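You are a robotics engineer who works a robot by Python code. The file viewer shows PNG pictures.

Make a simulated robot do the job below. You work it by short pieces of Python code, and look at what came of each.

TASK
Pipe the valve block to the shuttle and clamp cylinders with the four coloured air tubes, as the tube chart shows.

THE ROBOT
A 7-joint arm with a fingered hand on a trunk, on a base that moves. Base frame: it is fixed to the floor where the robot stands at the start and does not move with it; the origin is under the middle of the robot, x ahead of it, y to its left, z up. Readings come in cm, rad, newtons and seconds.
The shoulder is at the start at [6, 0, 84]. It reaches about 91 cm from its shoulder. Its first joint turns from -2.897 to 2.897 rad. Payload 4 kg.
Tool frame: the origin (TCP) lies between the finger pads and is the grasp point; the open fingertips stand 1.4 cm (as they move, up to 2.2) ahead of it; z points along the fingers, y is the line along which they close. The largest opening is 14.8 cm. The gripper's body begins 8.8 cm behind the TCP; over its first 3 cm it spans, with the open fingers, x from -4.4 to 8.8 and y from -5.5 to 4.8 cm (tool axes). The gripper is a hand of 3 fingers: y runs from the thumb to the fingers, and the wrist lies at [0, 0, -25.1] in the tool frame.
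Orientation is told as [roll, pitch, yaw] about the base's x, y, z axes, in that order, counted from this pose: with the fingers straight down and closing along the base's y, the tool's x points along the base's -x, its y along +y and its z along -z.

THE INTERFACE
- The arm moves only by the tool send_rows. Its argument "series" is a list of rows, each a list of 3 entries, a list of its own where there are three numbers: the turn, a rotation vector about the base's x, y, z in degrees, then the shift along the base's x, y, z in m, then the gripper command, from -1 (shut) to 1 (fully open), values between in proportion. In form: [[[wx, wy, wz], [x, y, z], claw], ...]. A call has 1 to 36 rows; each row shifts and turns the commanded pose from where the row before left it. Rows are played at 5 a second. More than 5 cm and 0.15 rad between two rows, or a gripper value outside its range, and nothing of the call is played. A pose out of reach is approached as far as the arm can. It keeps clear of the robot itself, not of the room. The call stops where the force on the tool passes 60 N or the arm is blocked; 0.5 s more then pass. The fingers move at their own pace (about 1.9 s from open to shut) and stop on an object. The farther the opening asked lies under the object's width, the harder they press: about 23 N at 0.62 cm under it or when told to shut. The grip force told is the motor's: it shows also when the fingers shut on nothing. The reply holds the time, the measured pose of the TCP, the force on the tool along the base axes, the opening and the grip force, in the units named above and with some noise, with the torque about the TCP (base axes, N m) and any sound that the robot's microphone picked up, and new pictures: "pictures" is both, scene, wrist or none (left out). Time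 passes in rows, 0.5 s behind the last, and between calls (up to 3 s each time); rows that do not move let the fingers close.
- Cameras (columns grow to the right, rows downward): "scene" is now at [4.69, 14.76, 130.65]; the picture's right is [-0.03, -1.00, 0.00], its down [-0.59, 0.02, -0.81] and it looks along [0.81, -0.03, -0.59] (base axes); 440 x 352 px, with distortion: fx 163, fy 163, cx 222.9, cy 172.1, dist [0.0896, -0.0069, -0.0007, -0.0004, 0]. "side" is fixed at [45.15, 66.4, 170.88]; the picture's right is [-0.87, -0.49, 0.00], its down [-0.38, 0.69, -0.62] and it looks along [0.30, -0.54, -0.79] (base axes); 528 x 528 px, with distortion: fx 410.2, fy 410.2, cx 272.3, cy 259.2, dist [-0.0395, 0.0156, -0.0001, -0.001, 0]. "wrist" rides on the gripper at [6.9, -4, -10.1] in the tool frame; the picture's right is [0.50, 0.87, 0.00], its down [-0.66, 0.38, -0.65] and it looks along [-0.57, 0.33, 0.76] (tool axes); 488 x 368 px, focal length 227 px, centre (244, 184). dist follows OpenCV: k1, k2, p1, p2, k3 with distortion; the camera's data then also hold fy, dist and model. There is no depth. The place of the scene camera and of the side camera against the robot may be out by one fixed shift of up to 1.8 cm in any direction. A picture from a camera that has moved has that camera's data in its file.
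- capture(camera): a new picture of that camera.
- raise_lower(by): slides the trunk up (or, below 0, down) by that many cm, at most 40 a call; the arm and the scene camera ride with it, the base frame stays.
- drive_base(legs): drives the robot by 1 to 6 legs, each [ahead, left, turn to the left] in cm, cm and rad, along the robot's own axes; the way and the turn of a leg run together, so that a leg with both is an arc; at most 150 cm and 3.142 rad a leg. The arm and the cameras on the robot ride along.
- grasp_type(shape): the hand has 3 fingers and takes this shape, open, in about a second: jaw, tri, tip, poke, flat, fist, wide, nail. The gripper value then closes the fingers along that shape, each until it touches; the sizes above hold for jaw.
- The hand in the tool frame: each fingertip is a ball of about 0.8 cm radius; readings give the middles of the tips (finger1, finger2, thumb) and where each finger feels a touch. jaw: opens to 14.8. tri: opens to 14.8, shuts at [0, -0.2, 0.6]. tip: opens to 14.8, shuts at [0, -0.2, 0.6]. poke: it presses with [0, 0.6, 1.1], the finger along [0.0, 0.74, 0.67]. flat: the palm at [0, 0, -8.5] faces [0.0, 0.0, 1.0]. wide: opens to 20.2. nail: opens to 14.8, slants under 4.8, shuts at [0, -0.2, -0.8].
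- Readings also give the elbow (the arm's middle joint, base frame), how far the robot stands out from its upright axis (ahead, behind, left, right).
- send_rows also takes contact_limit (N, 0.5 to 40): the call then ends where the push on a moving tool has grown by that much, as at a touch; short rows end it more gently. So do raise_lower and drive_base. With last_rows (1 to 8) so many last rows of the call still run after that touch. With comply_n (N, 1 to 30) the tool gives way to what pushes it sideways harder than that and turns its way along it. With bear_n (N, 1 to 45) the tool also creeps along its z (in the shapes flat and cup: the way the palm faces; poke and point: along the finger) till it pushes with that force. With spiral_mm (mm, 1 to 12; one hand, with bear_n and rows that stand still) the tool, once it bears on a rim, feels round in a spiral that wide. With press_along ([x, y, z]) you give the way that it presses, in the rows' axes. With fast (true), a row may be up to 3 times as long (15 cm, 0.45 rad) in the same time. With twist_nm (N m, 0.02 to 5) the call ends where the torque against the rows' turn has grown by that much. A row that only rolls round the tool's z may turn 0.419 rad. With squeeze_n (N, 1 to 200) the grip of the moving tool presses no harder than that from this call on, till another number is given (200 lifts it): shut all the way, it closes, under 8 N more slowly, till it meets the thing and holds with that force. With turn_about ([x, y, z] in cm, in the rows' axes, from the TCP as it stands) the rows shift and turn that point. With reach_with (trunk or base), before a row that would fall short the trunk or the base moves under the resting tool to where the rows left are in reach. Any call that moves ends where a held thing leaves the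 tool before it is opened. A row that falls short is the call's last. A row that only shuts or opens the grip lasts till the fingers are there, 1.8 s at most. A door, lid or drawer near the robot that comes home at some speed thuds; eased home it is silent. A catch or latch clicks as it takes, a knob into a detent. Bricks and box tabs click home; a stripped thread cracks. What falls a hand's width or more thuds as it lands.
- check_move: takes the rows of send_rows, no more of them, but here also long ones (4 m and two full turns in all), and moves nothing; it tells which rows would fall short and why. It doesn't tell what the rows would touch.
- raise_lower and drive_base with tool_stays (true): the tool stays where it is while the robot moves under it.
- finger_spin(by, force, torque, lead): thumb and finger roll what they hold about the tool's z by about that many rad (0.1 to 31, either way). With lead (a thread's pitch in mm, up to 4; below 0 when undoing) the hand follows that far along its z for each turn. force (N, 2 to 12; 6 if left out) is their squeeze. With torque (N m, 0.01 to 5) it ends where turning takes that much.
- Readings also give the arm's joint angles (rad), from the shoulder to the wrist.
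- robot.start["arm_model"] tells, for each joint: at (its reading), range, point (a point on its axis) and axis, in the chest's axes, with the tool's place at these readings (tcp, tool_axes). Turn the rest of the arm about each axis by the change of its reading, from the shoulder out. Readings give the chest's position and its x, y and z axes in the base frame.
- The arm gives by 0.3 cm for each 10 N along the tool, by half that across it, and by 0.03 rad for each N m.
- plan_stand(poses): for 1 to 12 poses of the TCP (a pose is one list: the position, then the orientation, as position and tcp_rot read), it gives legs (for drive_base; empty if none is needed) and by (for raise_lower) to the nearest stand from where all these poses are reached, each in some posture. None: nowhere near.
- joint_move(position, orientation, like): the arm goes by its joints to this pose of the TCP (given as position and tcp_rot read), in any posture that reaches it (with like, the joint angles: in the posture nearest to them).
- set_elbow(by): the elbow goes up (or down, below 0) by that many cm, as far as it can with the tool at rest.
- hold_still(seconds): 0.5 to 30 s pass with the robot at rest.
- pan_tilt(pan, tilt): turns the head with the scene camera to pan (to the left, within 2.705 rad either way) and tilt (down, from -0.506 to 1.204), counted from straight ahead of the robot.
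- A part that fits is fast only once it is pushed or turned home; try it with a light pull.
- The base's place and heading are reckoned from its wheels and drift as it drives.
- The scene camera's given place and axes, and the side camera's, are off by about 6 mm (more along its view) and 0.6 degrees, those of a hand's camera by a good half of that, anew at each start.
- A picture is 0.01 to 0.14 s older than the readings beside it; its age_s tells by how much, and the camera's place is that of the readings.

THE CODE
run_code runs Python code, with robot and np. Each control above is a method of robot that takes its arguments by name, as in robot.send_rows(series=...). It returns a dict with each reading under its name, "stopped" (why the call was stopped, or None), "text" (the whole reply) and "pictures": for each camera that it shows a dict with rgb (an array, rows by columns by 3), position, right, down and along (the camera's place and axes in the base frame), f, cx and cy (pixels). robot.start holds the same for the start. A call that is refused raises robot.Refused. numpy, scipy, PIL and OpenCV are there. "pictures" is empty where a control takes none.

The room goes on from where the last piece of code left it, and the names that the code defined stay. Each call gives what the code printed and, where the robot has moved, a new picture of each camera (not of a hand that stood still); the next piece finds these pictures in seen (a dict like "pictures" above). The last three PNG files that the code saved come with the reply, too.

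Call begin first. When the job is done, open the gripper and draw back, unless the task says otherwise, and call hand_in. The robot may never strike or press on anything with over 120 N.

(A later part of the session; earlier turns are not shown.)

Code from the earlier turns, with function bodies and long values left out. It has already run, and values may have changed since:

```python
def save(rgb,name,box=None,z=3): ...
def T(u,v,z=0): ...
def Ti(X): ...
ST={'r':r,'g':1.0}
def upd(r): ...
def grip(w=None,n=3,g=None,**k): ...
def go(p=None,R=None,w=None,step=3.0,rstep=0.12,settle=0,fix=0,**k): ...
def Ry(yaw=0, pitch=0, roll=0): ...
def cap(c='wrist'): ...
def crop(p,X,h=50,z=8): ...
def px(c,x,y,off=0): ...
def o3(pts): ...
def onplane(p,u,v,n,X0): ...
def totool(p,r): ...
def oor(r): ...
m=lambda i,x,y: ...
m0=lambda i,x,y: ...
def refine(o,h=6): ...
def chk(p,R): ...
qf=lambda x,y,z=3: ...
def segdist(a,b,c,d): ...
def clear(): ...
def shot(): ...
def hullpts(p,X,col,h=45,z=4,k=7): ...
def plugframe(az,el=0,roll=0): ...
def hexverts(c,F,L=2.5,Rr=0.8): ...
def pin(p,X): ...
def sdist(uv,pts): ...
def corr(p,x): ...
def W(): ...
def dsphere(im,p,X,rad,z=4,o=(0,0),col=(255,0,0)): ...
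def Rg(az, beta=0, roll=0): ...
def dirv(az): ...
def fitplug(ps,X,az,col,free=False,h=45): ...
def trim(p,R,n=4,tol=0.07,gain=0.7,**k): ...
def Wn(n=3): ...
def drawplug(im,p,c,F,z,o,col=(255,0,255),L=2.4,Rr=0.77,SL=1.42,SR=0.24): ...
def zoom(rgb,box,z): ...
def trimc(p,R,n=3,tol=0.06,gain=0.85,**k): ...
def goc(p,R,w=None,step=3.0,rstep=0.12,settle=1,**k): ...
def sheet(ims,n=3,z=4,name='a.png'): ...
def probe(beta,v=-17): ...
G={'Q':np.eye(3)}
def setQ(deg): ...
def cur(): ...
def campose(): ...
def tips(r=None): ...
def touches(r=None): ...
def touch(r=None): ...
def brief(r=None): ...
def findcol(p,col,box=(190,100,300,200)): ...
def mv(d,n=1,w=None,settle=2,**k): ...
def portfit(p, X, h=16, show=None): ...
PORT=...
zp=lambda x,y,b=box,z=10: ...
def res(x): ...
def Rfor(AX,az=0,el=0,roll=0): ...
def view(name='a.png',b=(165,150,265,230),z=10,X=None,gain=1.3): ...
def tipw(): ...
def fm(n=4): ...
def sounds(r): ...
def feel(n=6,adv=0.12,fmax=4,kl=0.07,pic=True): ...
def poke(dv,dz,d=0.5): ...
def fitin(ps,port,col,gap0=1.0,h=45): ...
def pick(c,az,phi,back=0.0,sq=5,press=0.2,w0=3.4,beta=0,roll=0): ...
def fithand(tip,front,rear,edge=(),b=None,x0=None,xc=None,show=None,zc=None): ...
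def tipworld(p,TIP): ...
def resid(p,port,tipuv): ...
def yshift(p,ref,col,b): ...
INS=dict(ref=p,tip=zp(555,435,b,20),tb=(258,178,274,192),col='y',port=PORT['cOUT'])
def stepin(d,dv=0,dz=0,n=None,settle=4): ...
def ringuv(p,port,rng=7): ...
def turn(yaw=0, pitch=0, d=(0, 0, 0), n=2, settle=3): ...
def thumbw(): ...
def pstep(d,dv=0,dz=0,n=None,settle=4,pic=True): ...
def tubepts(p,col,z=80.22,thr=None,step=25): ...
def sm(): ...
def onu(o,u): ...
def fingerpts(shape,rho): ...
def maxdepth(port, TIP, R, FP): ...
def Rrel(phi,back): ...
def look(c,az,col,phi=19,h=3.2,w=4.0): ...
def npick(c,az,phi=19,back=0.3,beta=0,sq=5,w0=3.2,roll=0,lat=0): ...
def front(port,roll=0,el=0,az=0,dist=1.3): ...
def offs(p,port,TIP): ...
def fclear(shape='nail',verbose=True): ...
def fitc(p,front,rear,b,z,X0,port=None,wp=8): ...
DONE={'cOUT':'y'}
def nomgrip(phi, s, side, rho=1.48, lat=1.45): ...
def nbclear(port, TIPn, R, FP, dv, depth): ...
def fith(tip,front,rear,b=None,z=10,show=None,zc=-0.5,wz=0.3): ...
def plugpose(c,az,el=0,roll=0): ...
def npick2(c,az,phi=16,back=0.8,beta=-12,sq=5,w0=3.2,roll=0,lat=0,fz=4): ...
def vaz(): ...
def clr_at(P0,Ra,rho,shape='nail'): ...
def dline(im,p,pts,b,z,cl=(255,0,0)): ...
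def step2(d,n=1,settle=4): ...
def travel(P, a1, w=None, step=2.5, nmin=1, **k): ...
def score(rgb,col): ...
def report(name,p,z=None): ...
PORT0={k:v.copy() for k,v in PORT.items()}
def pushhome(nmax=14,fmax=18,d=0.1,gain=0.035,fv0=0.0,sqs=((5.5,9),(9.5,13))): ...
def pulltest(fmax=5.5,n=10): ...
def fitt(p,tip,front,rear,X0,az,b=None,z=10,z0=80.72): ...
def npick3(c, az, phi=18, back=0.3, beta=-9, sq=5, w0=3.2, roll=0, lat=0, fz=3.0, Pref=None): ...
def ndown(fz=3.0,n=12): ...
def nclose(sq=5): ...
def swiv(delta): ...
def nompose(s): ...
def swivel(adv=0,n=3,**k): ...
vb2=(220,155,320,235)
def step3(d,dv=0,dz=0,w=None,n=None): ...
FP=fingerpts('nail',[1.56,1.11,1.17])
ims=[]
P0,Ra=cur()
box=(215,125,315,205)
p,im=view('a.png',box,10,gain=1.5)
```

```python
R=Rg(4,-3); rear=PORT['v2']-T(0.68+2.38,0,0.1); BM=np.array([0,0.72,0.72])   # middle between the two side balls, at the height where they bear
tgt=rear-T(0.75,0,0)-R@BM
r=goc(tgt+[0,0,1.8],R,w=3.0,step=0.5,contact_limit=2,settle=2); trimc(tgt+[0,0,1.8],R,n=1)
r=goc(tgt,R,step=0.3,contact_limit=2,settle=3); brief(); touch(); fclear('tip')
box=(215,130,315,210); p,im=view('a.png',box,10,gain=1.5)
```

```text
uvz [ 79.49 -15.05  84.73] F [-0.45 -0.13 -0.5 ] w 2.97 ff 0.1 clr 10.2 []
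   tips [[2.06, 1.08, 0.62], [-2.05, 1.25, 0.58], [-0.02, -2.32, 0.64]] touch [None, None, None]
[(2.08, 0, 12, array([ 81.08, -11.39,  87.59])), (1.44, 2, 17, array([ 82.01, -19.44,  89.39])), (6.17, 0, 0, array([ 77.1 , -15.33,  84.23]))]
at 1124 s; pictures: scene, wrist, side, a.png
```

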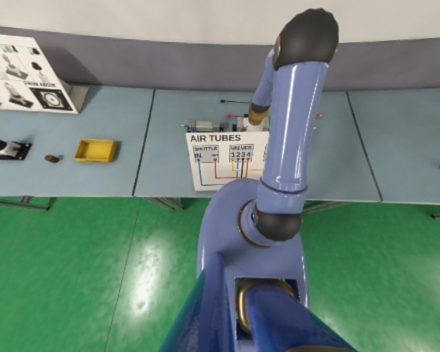

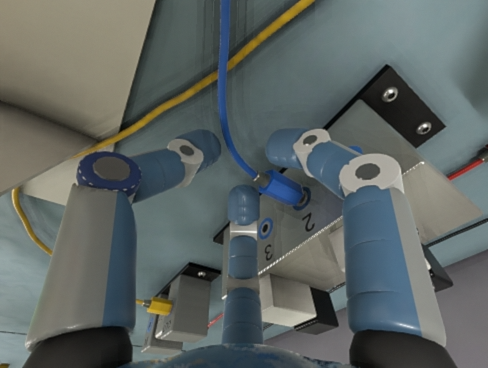

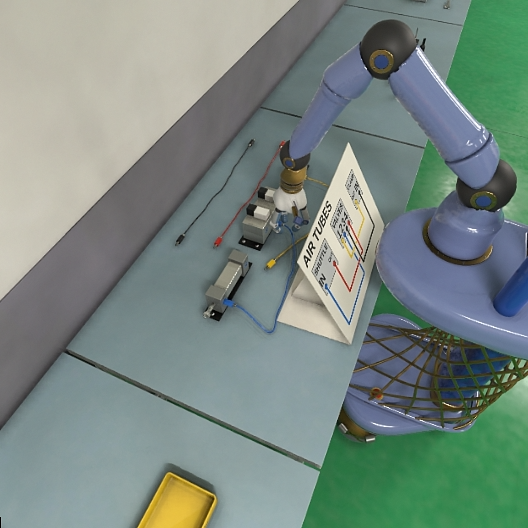

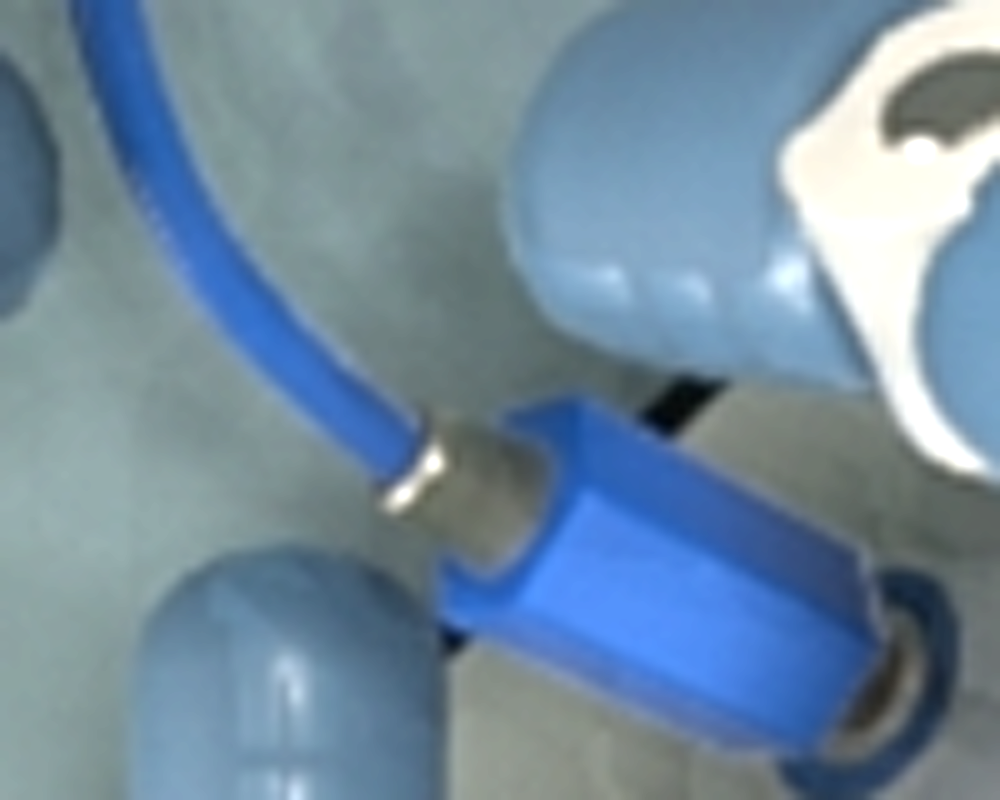

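```python
fr=[(857,548),(882,640),(812,752),(722,752)]; rr_=[(578,398),(580,490),(515,607),(438,620)]
c_,F_=fitc(p,fr,rr_,box,10,PORT['v2']-T(1.9,0,0),PORT['v2'])
TIP,AX=fith(None,fr,rr_,zc=0.6,wz=0.5); print('rear centre',TIP-3.83*AX,'cone mid',TIP-4.4*AX)
```

```text
c [ 82.13 -15.16  84.45] az,el,roll [ -1.13  -1.76 -24.36] +- [0.47 0.62 0.89] rms 0.29 gap 0.68
c [-0.1   2.65  0.45] yaw(+right) 5.4 pitch(+down) 5.2 roll -24.5 +- [0.06 0.06 0.09 0.51 0.69 0.89] rms 0.29 tip [-0.35  5.26  0.68] s [4.38 3.83 7.55] lat [2.04 2.08 0.75]
rear centre [0.01 1.47 0.34] cone mid [0.06 0.9  0.29]
at 1124 s; pictures: none, as the robot has not moved
```

```python
vb2=(225,140,325,220); ims=[]
step3(0.05,0.03,0.3)
for w in (2.0,1.5,1.1,0.7):
    r=grip(w,n=4,squeeze_n=5); brief(); touch(); ims.append(view(None,vb2,4,gain=1.5)[1])
sheet(ims,3,1)
```

```text
step 0.05 0.03 0.30 F [-0.19 -0.32  0.32] w 2.97 ff 0.1 [] --- 
uvz [ 79.44 -15.06  85.06] F [ 0.07 -0.19 -0.06] w 2.01 ff 0.1 clr 10.2 []
   tips [[1.56, 0.93, 0.58], [-1.53, 0.85, 0.63], [0.05, -1.79, 0.57]] touch [None, None, None]
uvz [ 79.44 -15.06  85.06] F [ 0.03  0.12 -0.21] w 1.54 ff 0.0 clr 10.2 []
   tips [[1.28, 0.77, 0.66], [-1.29, 0.82, 0.6], [0.0, -1.55, 0.63]] touch [None, None, None]
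uvz [ 79.44 -15.06  85.06] F [ 0.07 -0.06 -0.3 ] w 1.05 ff 0.1 clr 10.2 []
   tips [[1.21, 0.73, 0.57], [-1.18, 0.66, 0.61], [0.02, -1.17, 0.59]] touch [None, None, None]
uvz [ 79.43 -15.06  85.07] F [-0.02 -0.1   0.24] w 0.6 ff 1.3 clr 10.2 []
   tips [[0.88, 0.38, 0.5], [-0.66, 0.38, 0.5], [-0.02, -0.86, 0.57]] touch [None, [-0.26, 0.33, 0.7], None]
at 1131 s; pictures: scene, wrist, side, a.png
```

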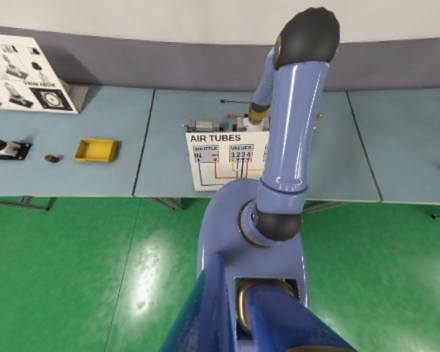

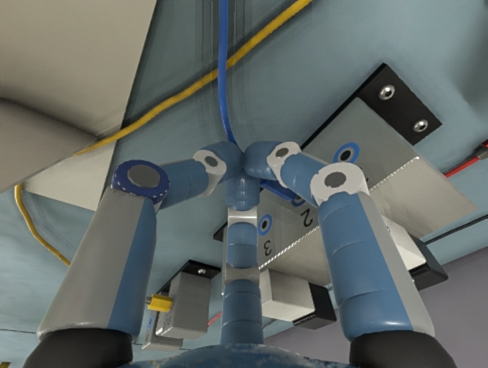

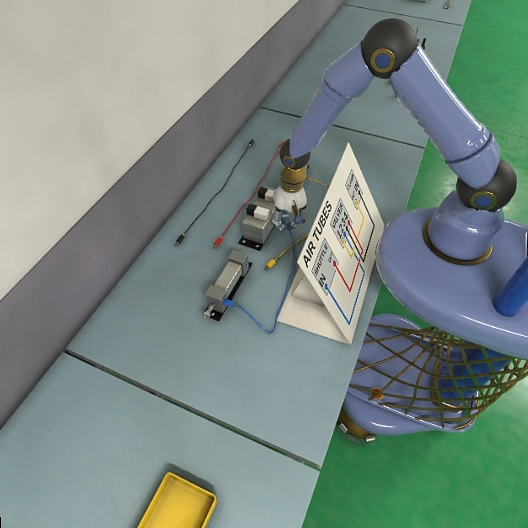

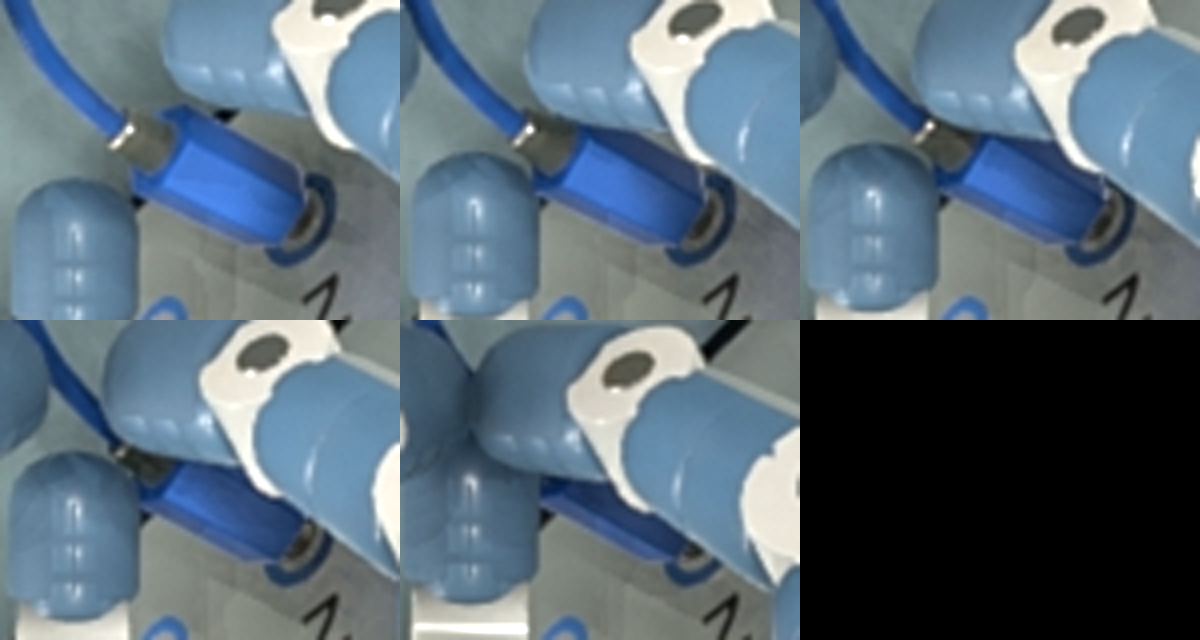

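```python
ims=[]
r=grip(1.0,n=3,squeeze_n=8); touch()
for i in range(7):
    F=step3(0.12); touch()
    if F[0]<-2.5: break
sheet(ims,4,1)
```

```text
tips [[1.18, 0.61, 0.6], [-1.08, 0.62, 0.57], [-0.04, -1.33, 0.57]] touch [None, None, None]
step 0.12 0.00 0.00 F [0.03 0.14 0.11] w 0.98 ff 0.1 [] --- 
   tips [[1.18, 0.61, 0.6], [-1.08, 0.62, 0.57], [-0.04, -1.33, 0.57]] touch [None, None, None]
step 0.12 0.00 0.00 F [-0.43  0.07  0.31] w 0.98 ff 0.1 [] --- 
   tips [[1.18, 0.61, 0.6], [-1.08, 0.62, 0.57], [-0.04, -1.33, 0.57]] touch [None, None, None]
step 0.12 0.00 0.00 F [-1.31  0.04 -0.14] w 0.98 ff 0.3 [] -x- 
   tips [[1.18, 0.61, 0.6], [-1.08, 0.62, 0.57], [-0.04, -1.33, 0.57]] touch [None, [-0.78, 1.07, 0.82], None]
step 0.12 0.00 0.00 F [-2.6  -0.62  0.51] w 0.97 ff 0.0 [] -x- 
   tips [[1.18, 0.61, 0.6], [-1.08, 0.62, 0.57], [-0.04, -1.33, 0.57]] touch [None, [-0.82, 1.11, 0.81], None]
at 1137 s; pictures: scene, wrist, side, a.png
```

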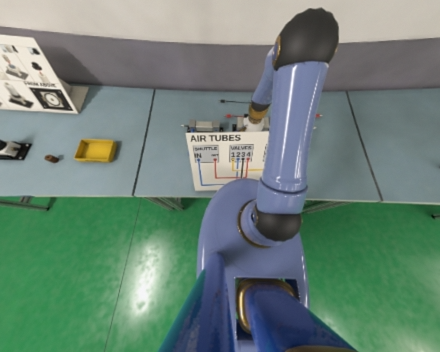

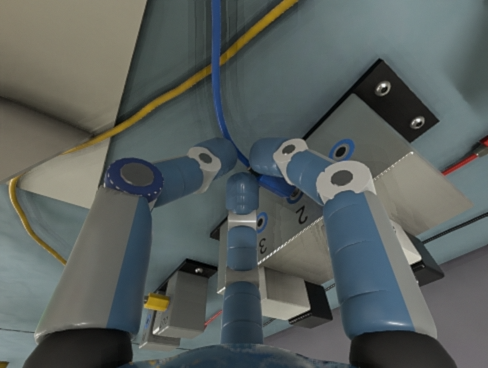

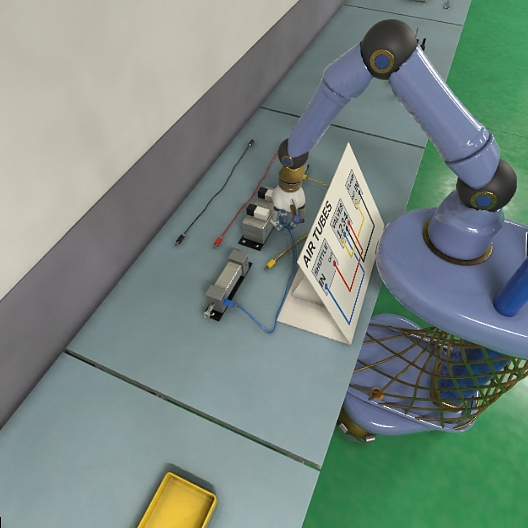

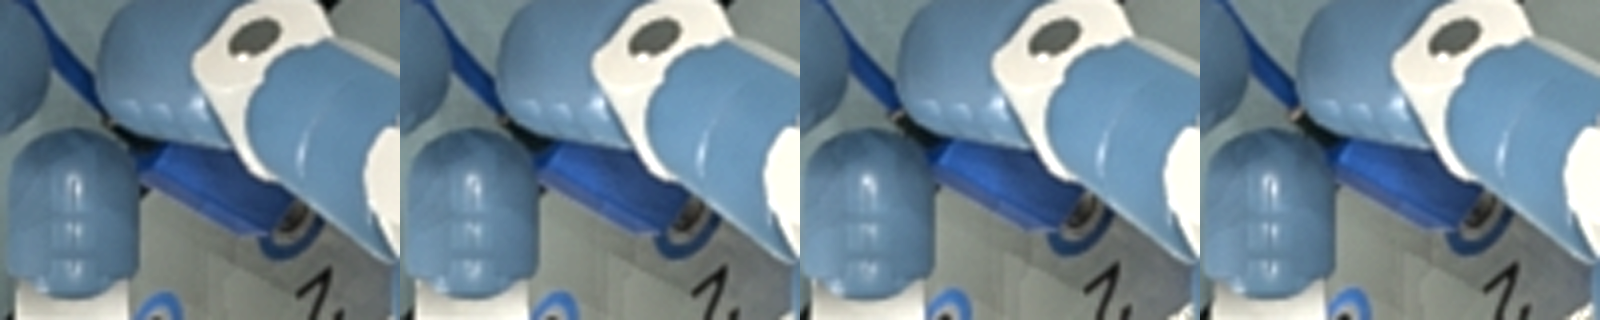

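```python
ims=[]
step3(-0.15,-0.12)
TIPB=np.array([0,0.9,0.8]); r=turn(yaw=-3)
r=grip(0.6,n=4,squeeze_n=8); brief(); touch()
for i in range(6):
    F=step3(0.12); touch()
    if F[0]<-5: break
sheet(ims,4,1)
```

```text
step -0.15 -0.12 0.00 F [-1.29 -0.58  0.28] w 1.09 ff 0.0 [] -x- 
uvz [ 79.85 -15.06  85.17] F [0.21 0.11 0.25] w 0.73 ff 0.0 clr 10.6 []
   tips [[0.82, 0.26, 0.44], [-0.7, 0.23, 0.43], [-0.03, -0.78, 0.41]] touch [[0.42, 0.37, 1.01], [-0.43, 0.33, 0.88], None]
step 0.12 0.00 0.00 F [-1.81  0.39  1.04] w 0.54 ff 0.1 [] xx- 
   tips [[1.08, 0.53, 0.6], [-1.02, 0.49, 0.61], [-0.08, -1.07, 0.64]] touch [[0.62, 1.12, 0.85], [-0.61, 1.08, 0.82], None]
step 0.12 0.00 0.00 F [-2.7   0.17  0.87] w 0.67 ff 0.1 [] xx- 
   tips [[0.95, 0.52, 0.53], [-0.92, 0.47, 0.54], [-0.08, -1.07, 0.64]] touch [[0.75, 1.04, 0.79], [-0.54, 1.1, 0.91], None]
step 0.12 0.00 0.00 F [-5.11  0.61  2.65] w 0.48 ff 0.0 [] xx- 
   tips [[0.9, 0.56, 0.52], [-0.96, 0.48, 0.56], [-0.08, -1.07, 0.64]] touch [[0.72, 1.09, 0.61], [-0.74, 0.98, 0.94], None]
at 1144 s; pictures: scene, wrist, side, a.png
```

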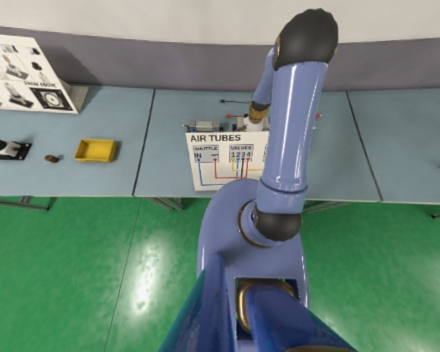

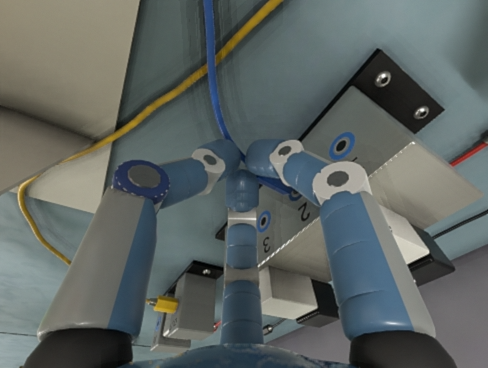

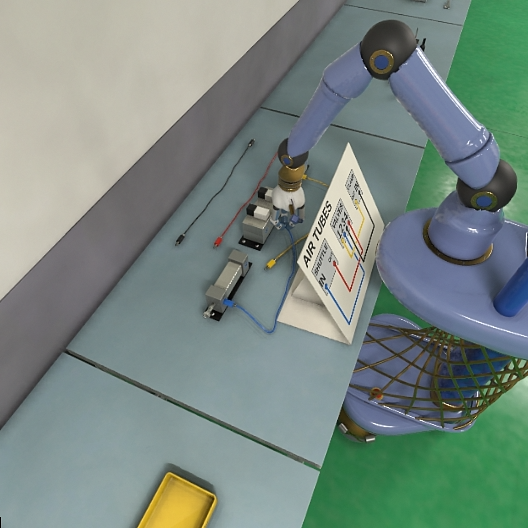

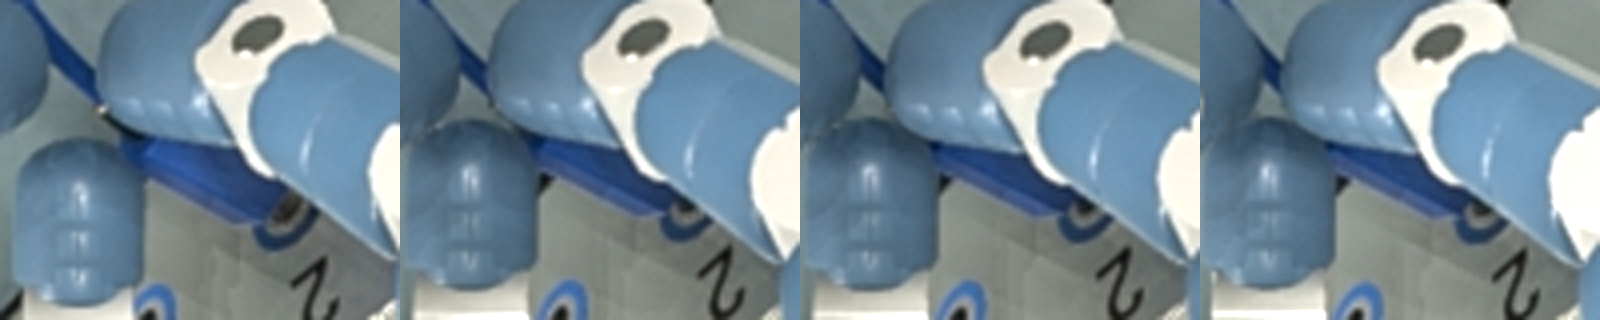

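```python
ims=[]
step3(-0.35,n=2); r=grip(1.3,n=3)
step3(0,0,-0.35,n=2); r=grip(0.6,n=4); brief(); touch()
F=Ti(r['mean force'])
for i in range(8):
    dz=lambda f:0 if abs(f)<0.45 else float(np.clip(f*0.05,-.08,.08))
    F=step3(0.12,dz(F[1]),dz(F[2])); touch()
    if F[0]<-7 or sounds(ST['r']): break
sheet(ims,4,1); fclear('tip')
```

```text
step -0.35 0.00 0.00 F [-2.98 -0.33  1.05] w 0.53 ff 0.0 [] xx- 
step 0.00 0.00 -0.35 F [-0.09  0.08  0.18] w 1.45 ff 0.0 [] --- 
uvz [ 79.77 -15.18  84.89] F [0.19 0.24 0.45] w 0.94 ff 3.5 clr 10.5 []
   tips [[0.89, 0.47, 0.54], [-0.94, 0.39, 0.46], [-0.04, -0.81, 0.39]] touch [[0.33, 0.53, 0.72], [-0.35, 0.48, 0.74], None]
step 0.12 0.00 0.02 F [0.32 0.12 0.87] w 0.94 ff 3.5 [] xx- 
   tips [[0.89, 0.47, 0.54], [-0.94, 0.39, 0.46], [-0.04, -0.81, 0.39]] touch [[0.31, 0.49, 0.79], [-0.35, 0.47, 0.64], None]
step 0.12 0.00 0.04 F [-1.69 -0.09  1.13] w 0.7 ff 4.2 [] xx- 
   tips [[0.86, 0.31, 0.5], [-0.81, 0.21, 0.48], [-0.01, -1.02, 0.47]] touch [[0.33, 0.33, 0.79], [-0.37, 0.42, 0.71], None]
step 0.12 0.00 0.06 F [-2.78  0.19  0.23] w 0.54 ff 2.2 [] xx- 
   tips [[0.81, 0.17, 0.49], [-0.81, 0.21, 0.48], [-0.01, -1.02, 0.47]] touch [[0.22, 0.36, 0.81], [-0.28, 0.39, 0.75], None]
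step 0.12 0.00 0.00 F [-4.    0.18  1.25] w 0.31 ff 0.3 [] xx- 
   tips [[0.93, 0.17, 0.53], [-0.81, 0.21, 0.48], [-0.03, -1.13, 0.6]] touch [[0.39, 0.49, 0.82], [-0.56, 0.58, 0.82], None]
step 0.12 0.00 0.06 F [-4.92  0.37  2.04] w 0.8 ff 0.1 [] xx- stopped in row 3: the held thing left the tool; the commanded pose is now the measured one
   tips [[0.99, 0.23, 0.53], [-0.88, 0.39, 0.5], [-0.05, -1.11, 0.55]] touch [[0.67, 0.86, 0.64], [-0.75, 1.02, 0.67], None]
step 0.12 0.00 0.08 F [-6.88  0.06  1.2 ] w 0.67 ff 0.1 [] xx- 
   tips [[1.09, 0.51, 0.59], [-1.1, 0.78, 0.62], [-0.01, -1.14, 0.64]] touch [[0.79, 0.94, 0.7], [-0.65, 0.84, 0.87], None]
step 0.12 0.00 0.06 F [-7.89  0.85  0.57] w 0.53 ff 0.1 [] xx- 
   tips [[1.13, 0.41, 0.64], [-0.96, 0.64, 0.6], [-0.01, -1.14, 0.64]] touch [[0.96, 0.87, 0.75], [-0.58, 0.77, 0.9], None]
[(1.39, 1, 17, array([ 82.15, -11.3 ,  89.76])), (1.23, 2, 17, array([ 82.29, -18.93,  89.74])), (4.15, 0, 0, array([ 79.12, -15.18,  84.69]))]
at 1160 s; pictures: scene, wrist, side, a.png
```

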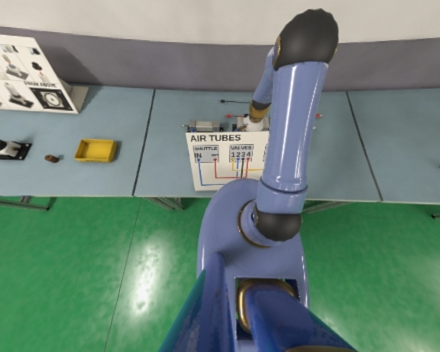

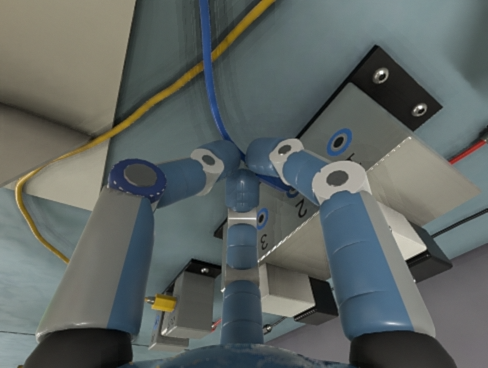

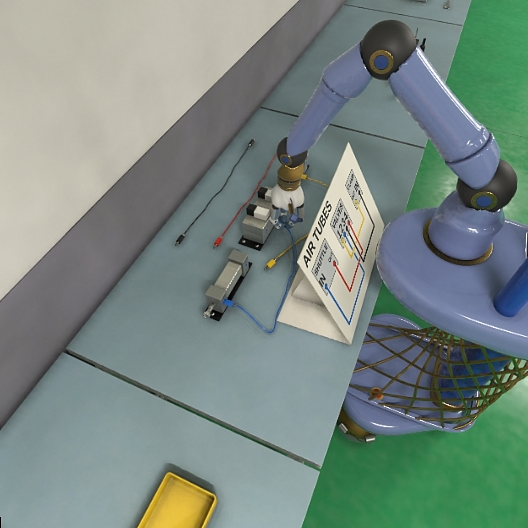

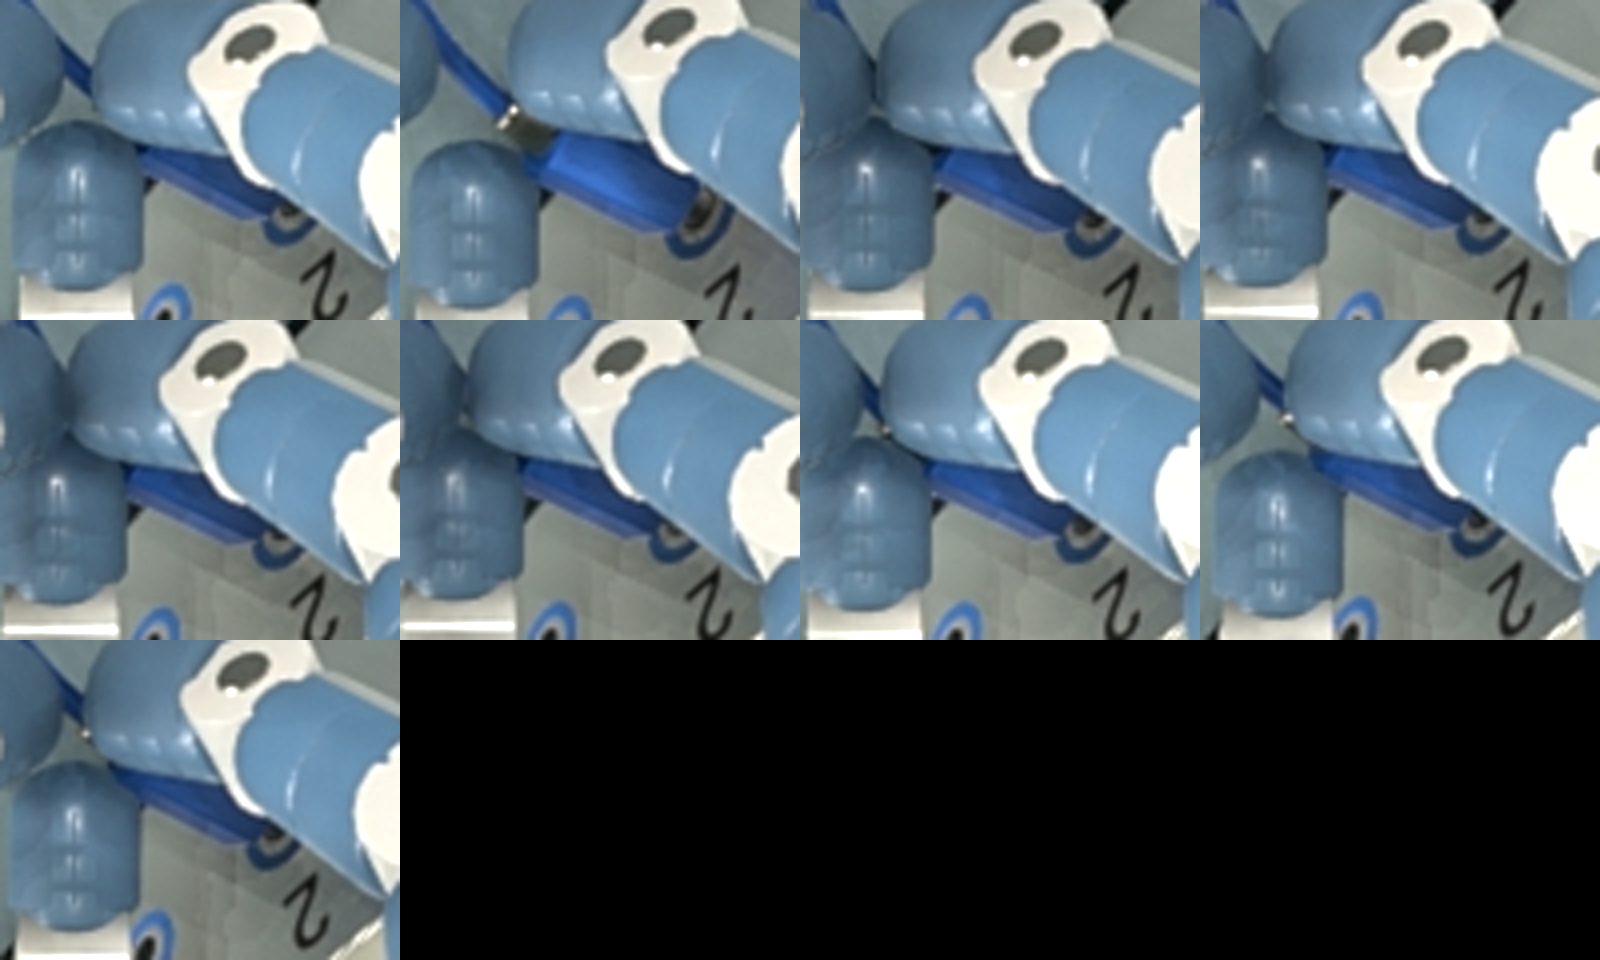

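```python
ims=[]
r=grip(0.0,n=4,squeeze_n=12); brief(); touch(); F=Ti(r['mean force']); ims.append(view(None,vb2,4,gain=1.5)[1])
for i in range(6):
    dz=lambda f:0 if abs(f)<0.5 else float(np.clip(f*0.04,-.08,.08))
    F=step3(0.12,dz(F[1]),dz(F[2])); touch()
    if F[0]<-17 or sounds(ST['r']): break
sheet(ims,4,1); fclear('tip')
```

```text
uvz [ 80.25 -15.16  85.25] F [-6.97  0.42  2.46] w 0.0 ff 11.1 clr 11.1 []
   tips [[0.76, 0.07, 0.57], [-0.48, 0.16, 0.68], [0.07, -0.67, 0.75]] touch [[0.39, 0.33, 1.28], None, None]
step 0.12 0.00 0.08 F [-8.28 -0.03  1.29] w 0.0 ff 12.2 [] x-- 
   tips [[0.76, 0.07, 0.57], [-0.48, 0.16, 0.68], [0.07, -0.67, 0.75]] touch [[0.43, 0.23, 1.3], None, None]
step 0.12 0.00 0.05 F [-8.34  0.47  1.37] w 0.0 ff 12.3 [] x-- 
   tips [[0.76, -0.05, 0.64], [-0.48, 0.16, 0.68], [0.07, -0.67, 0.75]] touch [[0.44, 0.17, 1.32], None, None]
step 0.12 0.00 0.05 F [-9.96  0.13  0.54] w 0.0 ff 12.0 [] x-- 
   tips [[0.76, -0.05, 0.64], [-0.48, 0.16, 0.68], [0.07, -0.67, 0.75]] touch [[0.45, 0.28, 1.28], None, None]
step 0.12 0.00 0.02 F [-11.63  -0.03   1.19] w 0.0 ff 11.6 [] x-- 
   tips [[0.76, -0.05, 0.64], [-0.46, 0.02, 0.72], [0.07, -0.67, 0.75]] touch [[0.39, 0.23, 1.3], None, None]
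step 0.12 0.00 0.05 F [-12.68   0.01  -0.06] w 0.0 ff 11.6 [] x-- 
   tips [[0.62, -0.14, 0.6], [-0.46, 0.02, 0.72], [0.03, -0.74, 0.78]] touch [[0.43, 0.23, 1.51], None, None]
step 0.12 0.00 0.00 F [-14.16   0.86   1.16] w 0.0 ff 12.2 [] x-- 
   tips [[0.62, -0.14, 0.6], [-0.46, 0.02, 0.72], [0.03, -0.74, 0.78]] touch [[0.41, 0.16, 1.45], None, None]
[(1.09, 1, 17, array([ 82.38, -11.79,  89.83])), (1.12, 2, 17, array([ 82.46, -18.76,  89.8 ])), (3.39, 0, 0, array([ 79.88, -15.34,  84.8 ]))]
at 1168 s; pictures: scene, wrist, side, a.png
```

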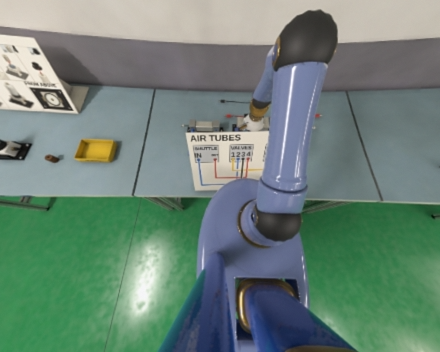

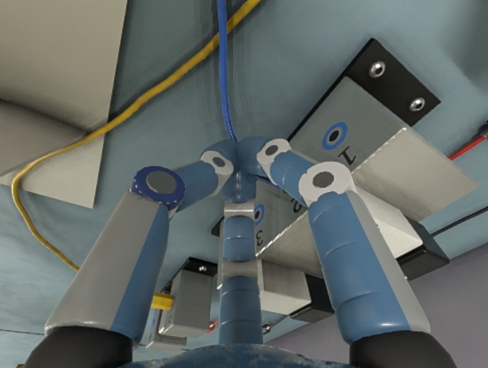

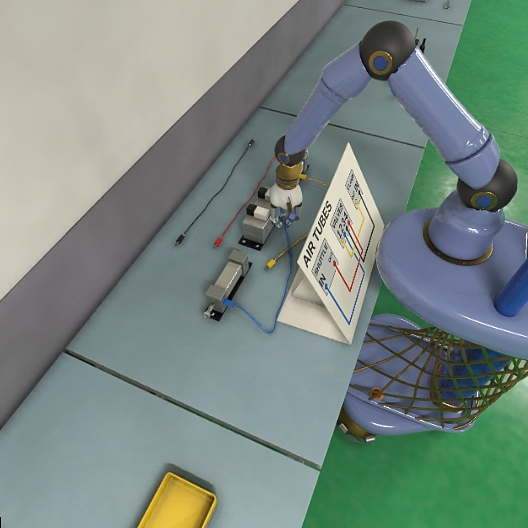

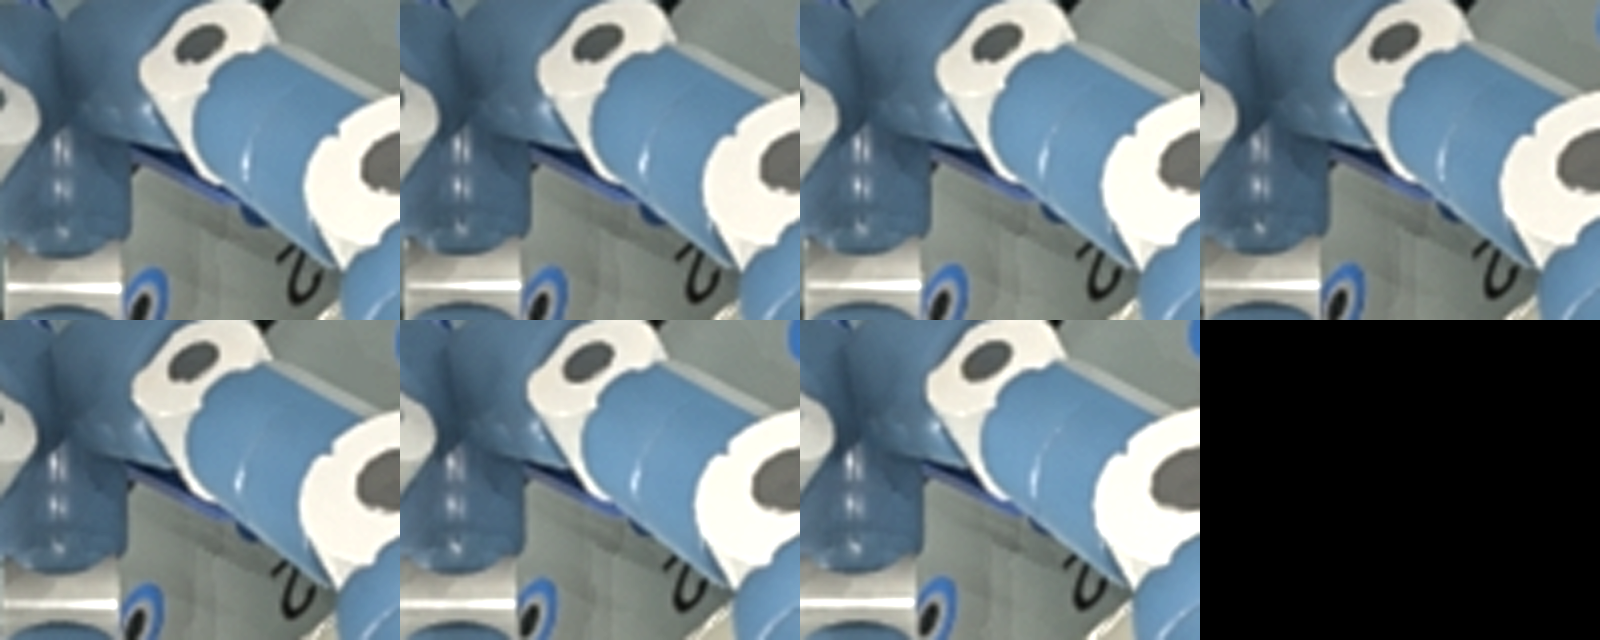

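```python
ims=[]
for i in range(5):
    dz=lambda f:0 if abs(f)<0.6 else float(np.clip(f*0.03,-.05,.05))
    F=step3(0.1,dz(F[1]),dz(F[2])); touch()
    if F[0]<-18.5 or sounds(ST['r']): break
sheet(ims,4,1); fclear('tip'); brief()
```

```text
step 0.10 0.03 0.03 F [-10.2   -0.06   0.56] w 0.0 ff 11.7 ['heard: snap'] x-- 
   tips [[0.62, -0.14, 0.6], [-0.46, 0.02, 0.72], [0.03, -0.74, 0.78]] touch [[0.4, 0.09, 1.44], None, None]
[(0.69, 1, 17, array([ 82.78, -11.93,  89.79])), (0.71, 2, 17, array([ 82.85, -18.91,  89.76])), (3.0, 0, 0, array([ 80.27, -15.49,  84.76]))]
uvz [ 80.95 -15.29  85.47] F [-10.2   -0.06   0.56] w 0.0 ff 11.7 clr 11.9 ['heard: snap']
at 1169 s; pictures: scene, wrist, side, a.png
```

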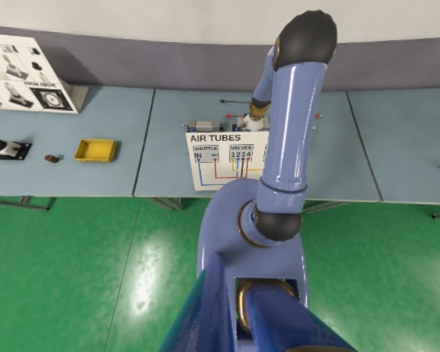

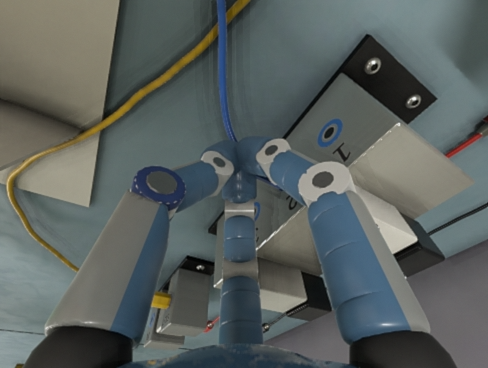

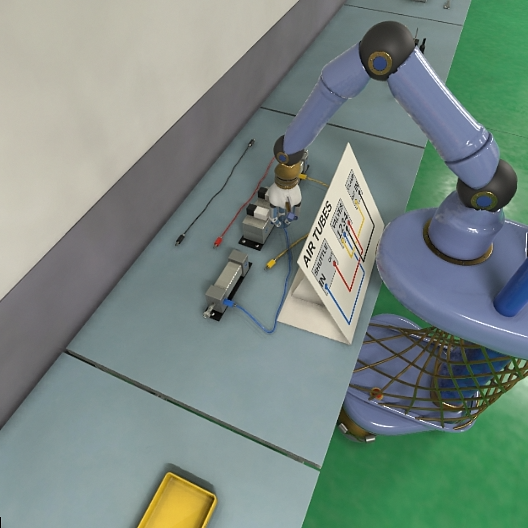

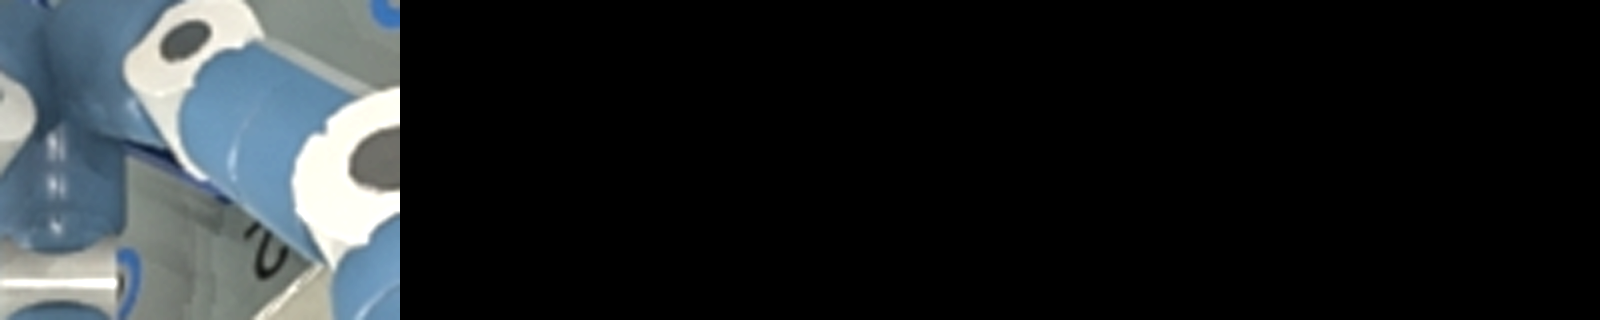

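```python
r=mv(T(-0.9,0,0),4); brief()
r=grip(3.0,n=5); brief(); touch(); fclear('tip')
r=mv(T(0,0,-0.3),1,settle=3)
box=(215,130,315,210); p,im=view('a.png',box,10,gain=1.5); DONE['v2']='b'
```

```text
uvz [ 80.34 -15.34  85.47] F [-0.69 -1.75  0.81] w 0.0 ff 5.5 clr 11.1 []
uvz [ 80.36 -15.31  85.45] F [-0.17 -0.38  0.18] w 2.87 ff 0.0 clr 11.1 []
   tips [[2.03, 1.09, 0.55], [-2.02, 1.23, 0.64], [-0.04, -2.33, 0.56]] touch [None, None, None]
[(1.0, 0, 10, array([ 82.18, -11.9 ,  87.53])), (0.69, 2, 17, array([ 82.82, -19.64,  90.  ])), (5.14, 0, 0, array([ 78.13, -15.28,  84.85]))]
at 1173 s; pictures: scene, wrist, side, a.png
```

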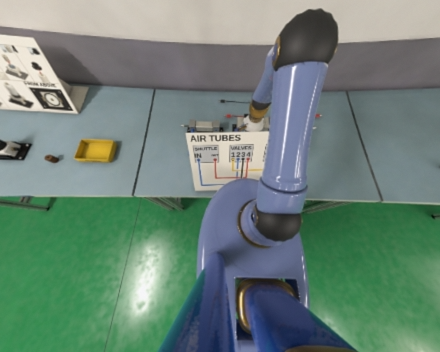

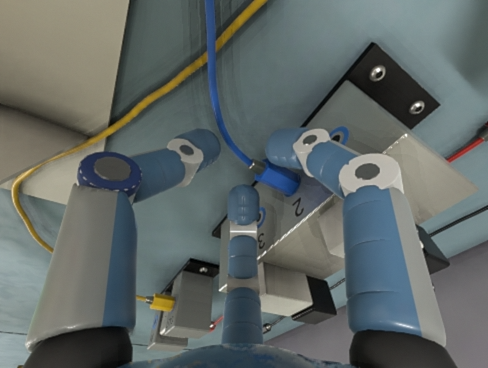

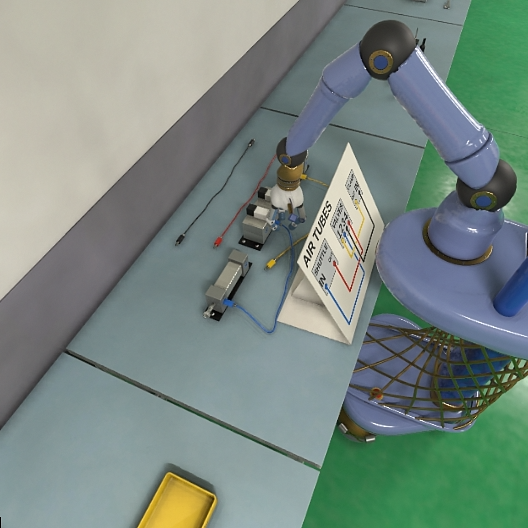

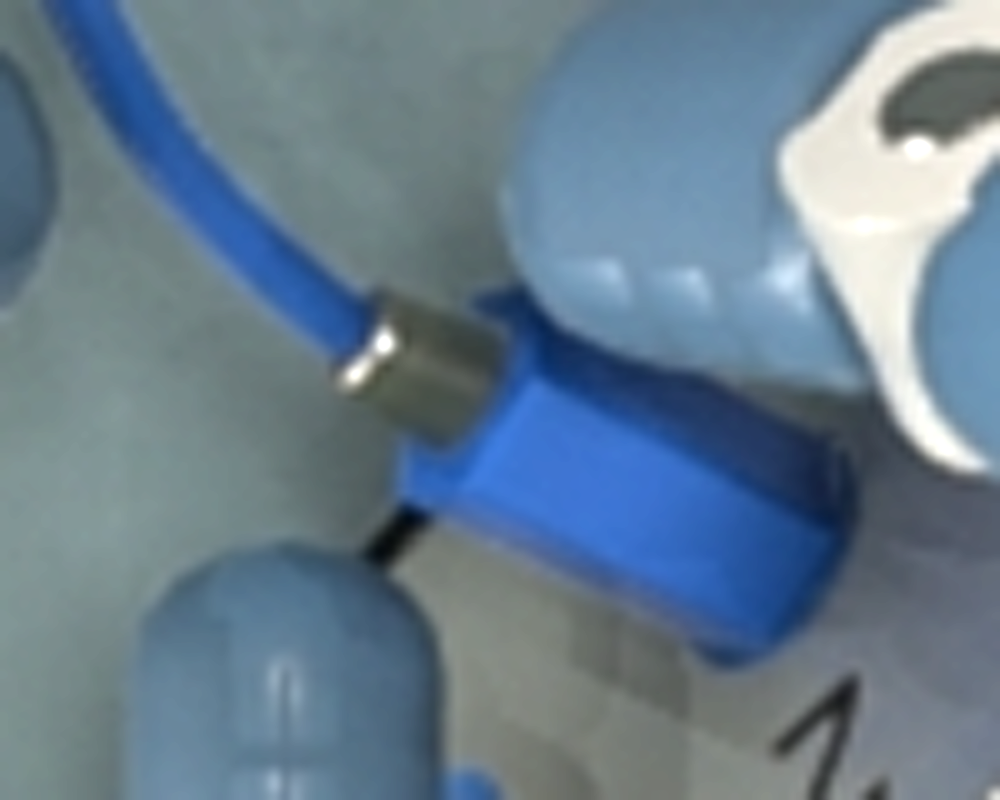

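```python
r=mv(T(-0.8,0,3),6,contact_limit=2.5); brief()
r=goc(T(80.5,-14,93.5),Rg(5),step=1.0,contact_limit=3); brief()
r=upd(robot.grasp_type(shape='nail')); ST['g']=1.0
r=grip(3.6,n=8,squeeze_n=5); brief()
setQ(120); print(vaz())
r=travel(T(79,-4,92),47)
r=goc(T(78.6,-3.8,84.0),Rg(47),step=1.0,settle=3,contact_limit=3); brief(); print(clear())
p=Wn(2); save(p['rgb'],'a.png',None,2); INS['col']='y'
c,az=fitplug([p],findcol(p,'y',(200,110,280,190)),65,'y')
```

```text
uvz [ 79.72 -15.11  88.15] F [ 0.06 -0.11  0.03] w 2.87 ff 0.0 clr 10.6 []
uvz [ 80.39 -14.1   93.5 ] F [-0.13  0.62  0.9 ] w 2.87 ff 0.0 clr 12.4 []
uvz [ 80.41 -14.1   93.47] F [-0.06 -0.11 -0.13] w 3.61 ff 0.0 clr 12.4 []
-115.19869535780308
uvz [78.91 -4.15 92.26] F [ 0.03 -0.3  -0.13] w 3.61 ff 0.1 clr 11.3 []
   [np.float64(29.3), np.float64(16.1), np.float64(11.3)] [0.279, 0.709, 0.656, 1.913, -0.625, 0.738, -2.168] chest z 115.6
uvz [78.59 -3.71 84.2 ] F [0.15 0.15 0.13] w 3.61 ff 0.0 clr 10.9 []
[np.float64(26.3), np.float64(11.1), np.float64(10.9)]
plug [79.28 -3.02 80.75] az 73.9 el 0.0 roll -1.2 rms 0.62
at 1193 s; pictures: scene, wrist, side, a.png
```

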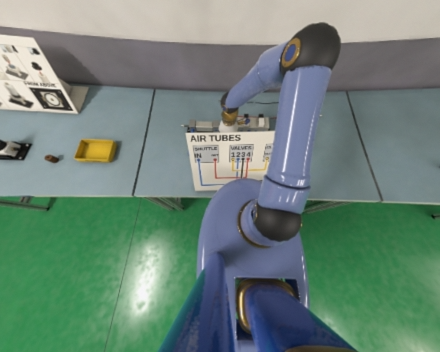

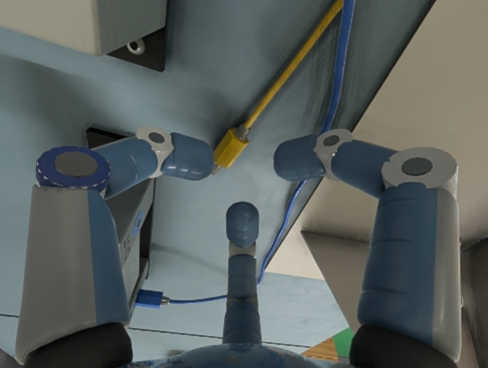

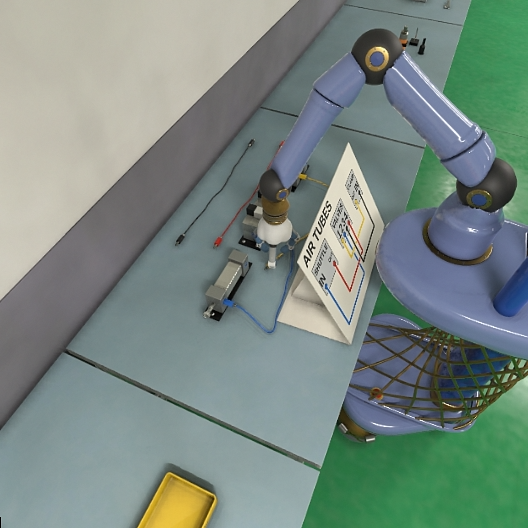

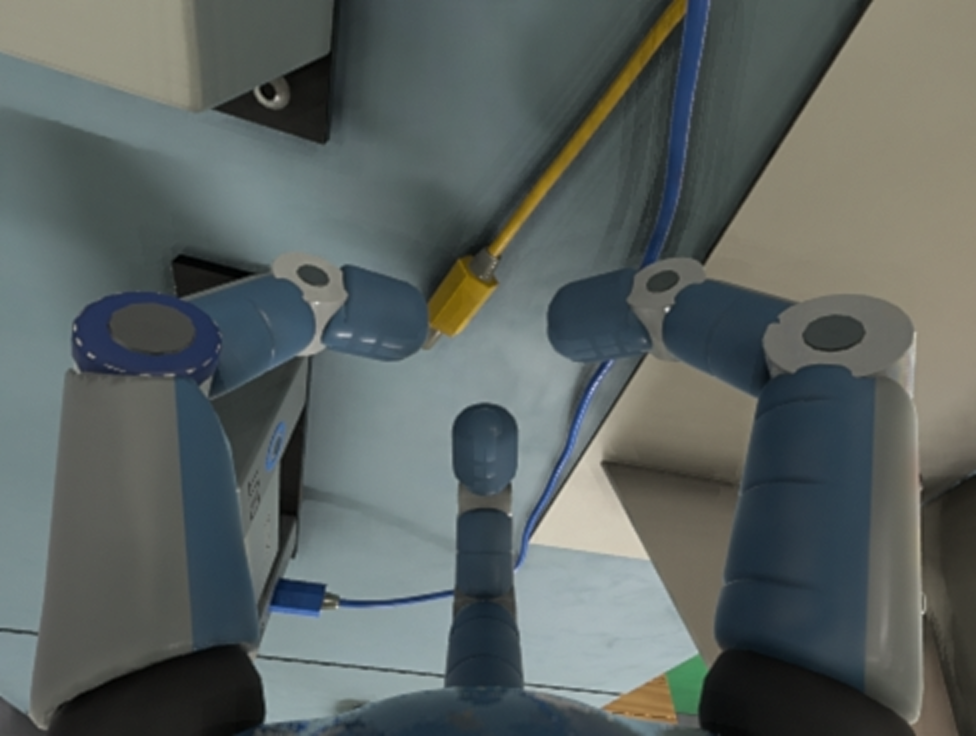

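```python
r=goc(np.r_[c[:2],83.0]-dirv(az)*1.0,Rg(az-20,-3,-3),w=3.3,step=0.8,settle=3,contact_limit=3); brief()
p=Wn(2); c,az=fitplug([p],findcol(p,'y',(200,110,280,200)),az,'y')
tgt,R=npick3(c,az,phi=19,back=0.25,beta=-8,roll=-3)
print('cam',Ti(campose()[0]+R@G['CT']['position']))
p=Wn(2); P0,Ra=campose(); c2,az2=fitplug([p],c,az,'y'); e=(c2-c)-(P0-tgt); e[2]=0; print('err',Ti(e))
box=(180,140,280,220); p,im=view(None,box,10,gain=1.5); save(im,'a.png',None,0.7)
```

```text
uvz [79.12 -4.08 82.92] F [ 0.01 -0.08 -0.05] w 3.32 ff 0.1 clr 9.5 []
plug [79.33 -3.04 80.75] az 72.8 el 0.0 roll -2.8 rms 0.39
[np.float64(25.6), np.float64(8.3), np.float64(8.9)]
uvz [78.9  -3.92 80.76] F [ 0.2  -0.15 -0.11] w 3.26 ff 0.1 clr 7.9 []
[np.float64(25.4), np.float64(7.9), np.float64(8.8)]
cam [ 81.12 -12.13  89.88]
plug [79.28 -3.16 80.75] az 72.8 el 0.0 roll 1.6 rms 0.45
err [ 0.01 -0.14  0.  ]
at 1199 s; pictures: scene, wrist, side, a.png
```

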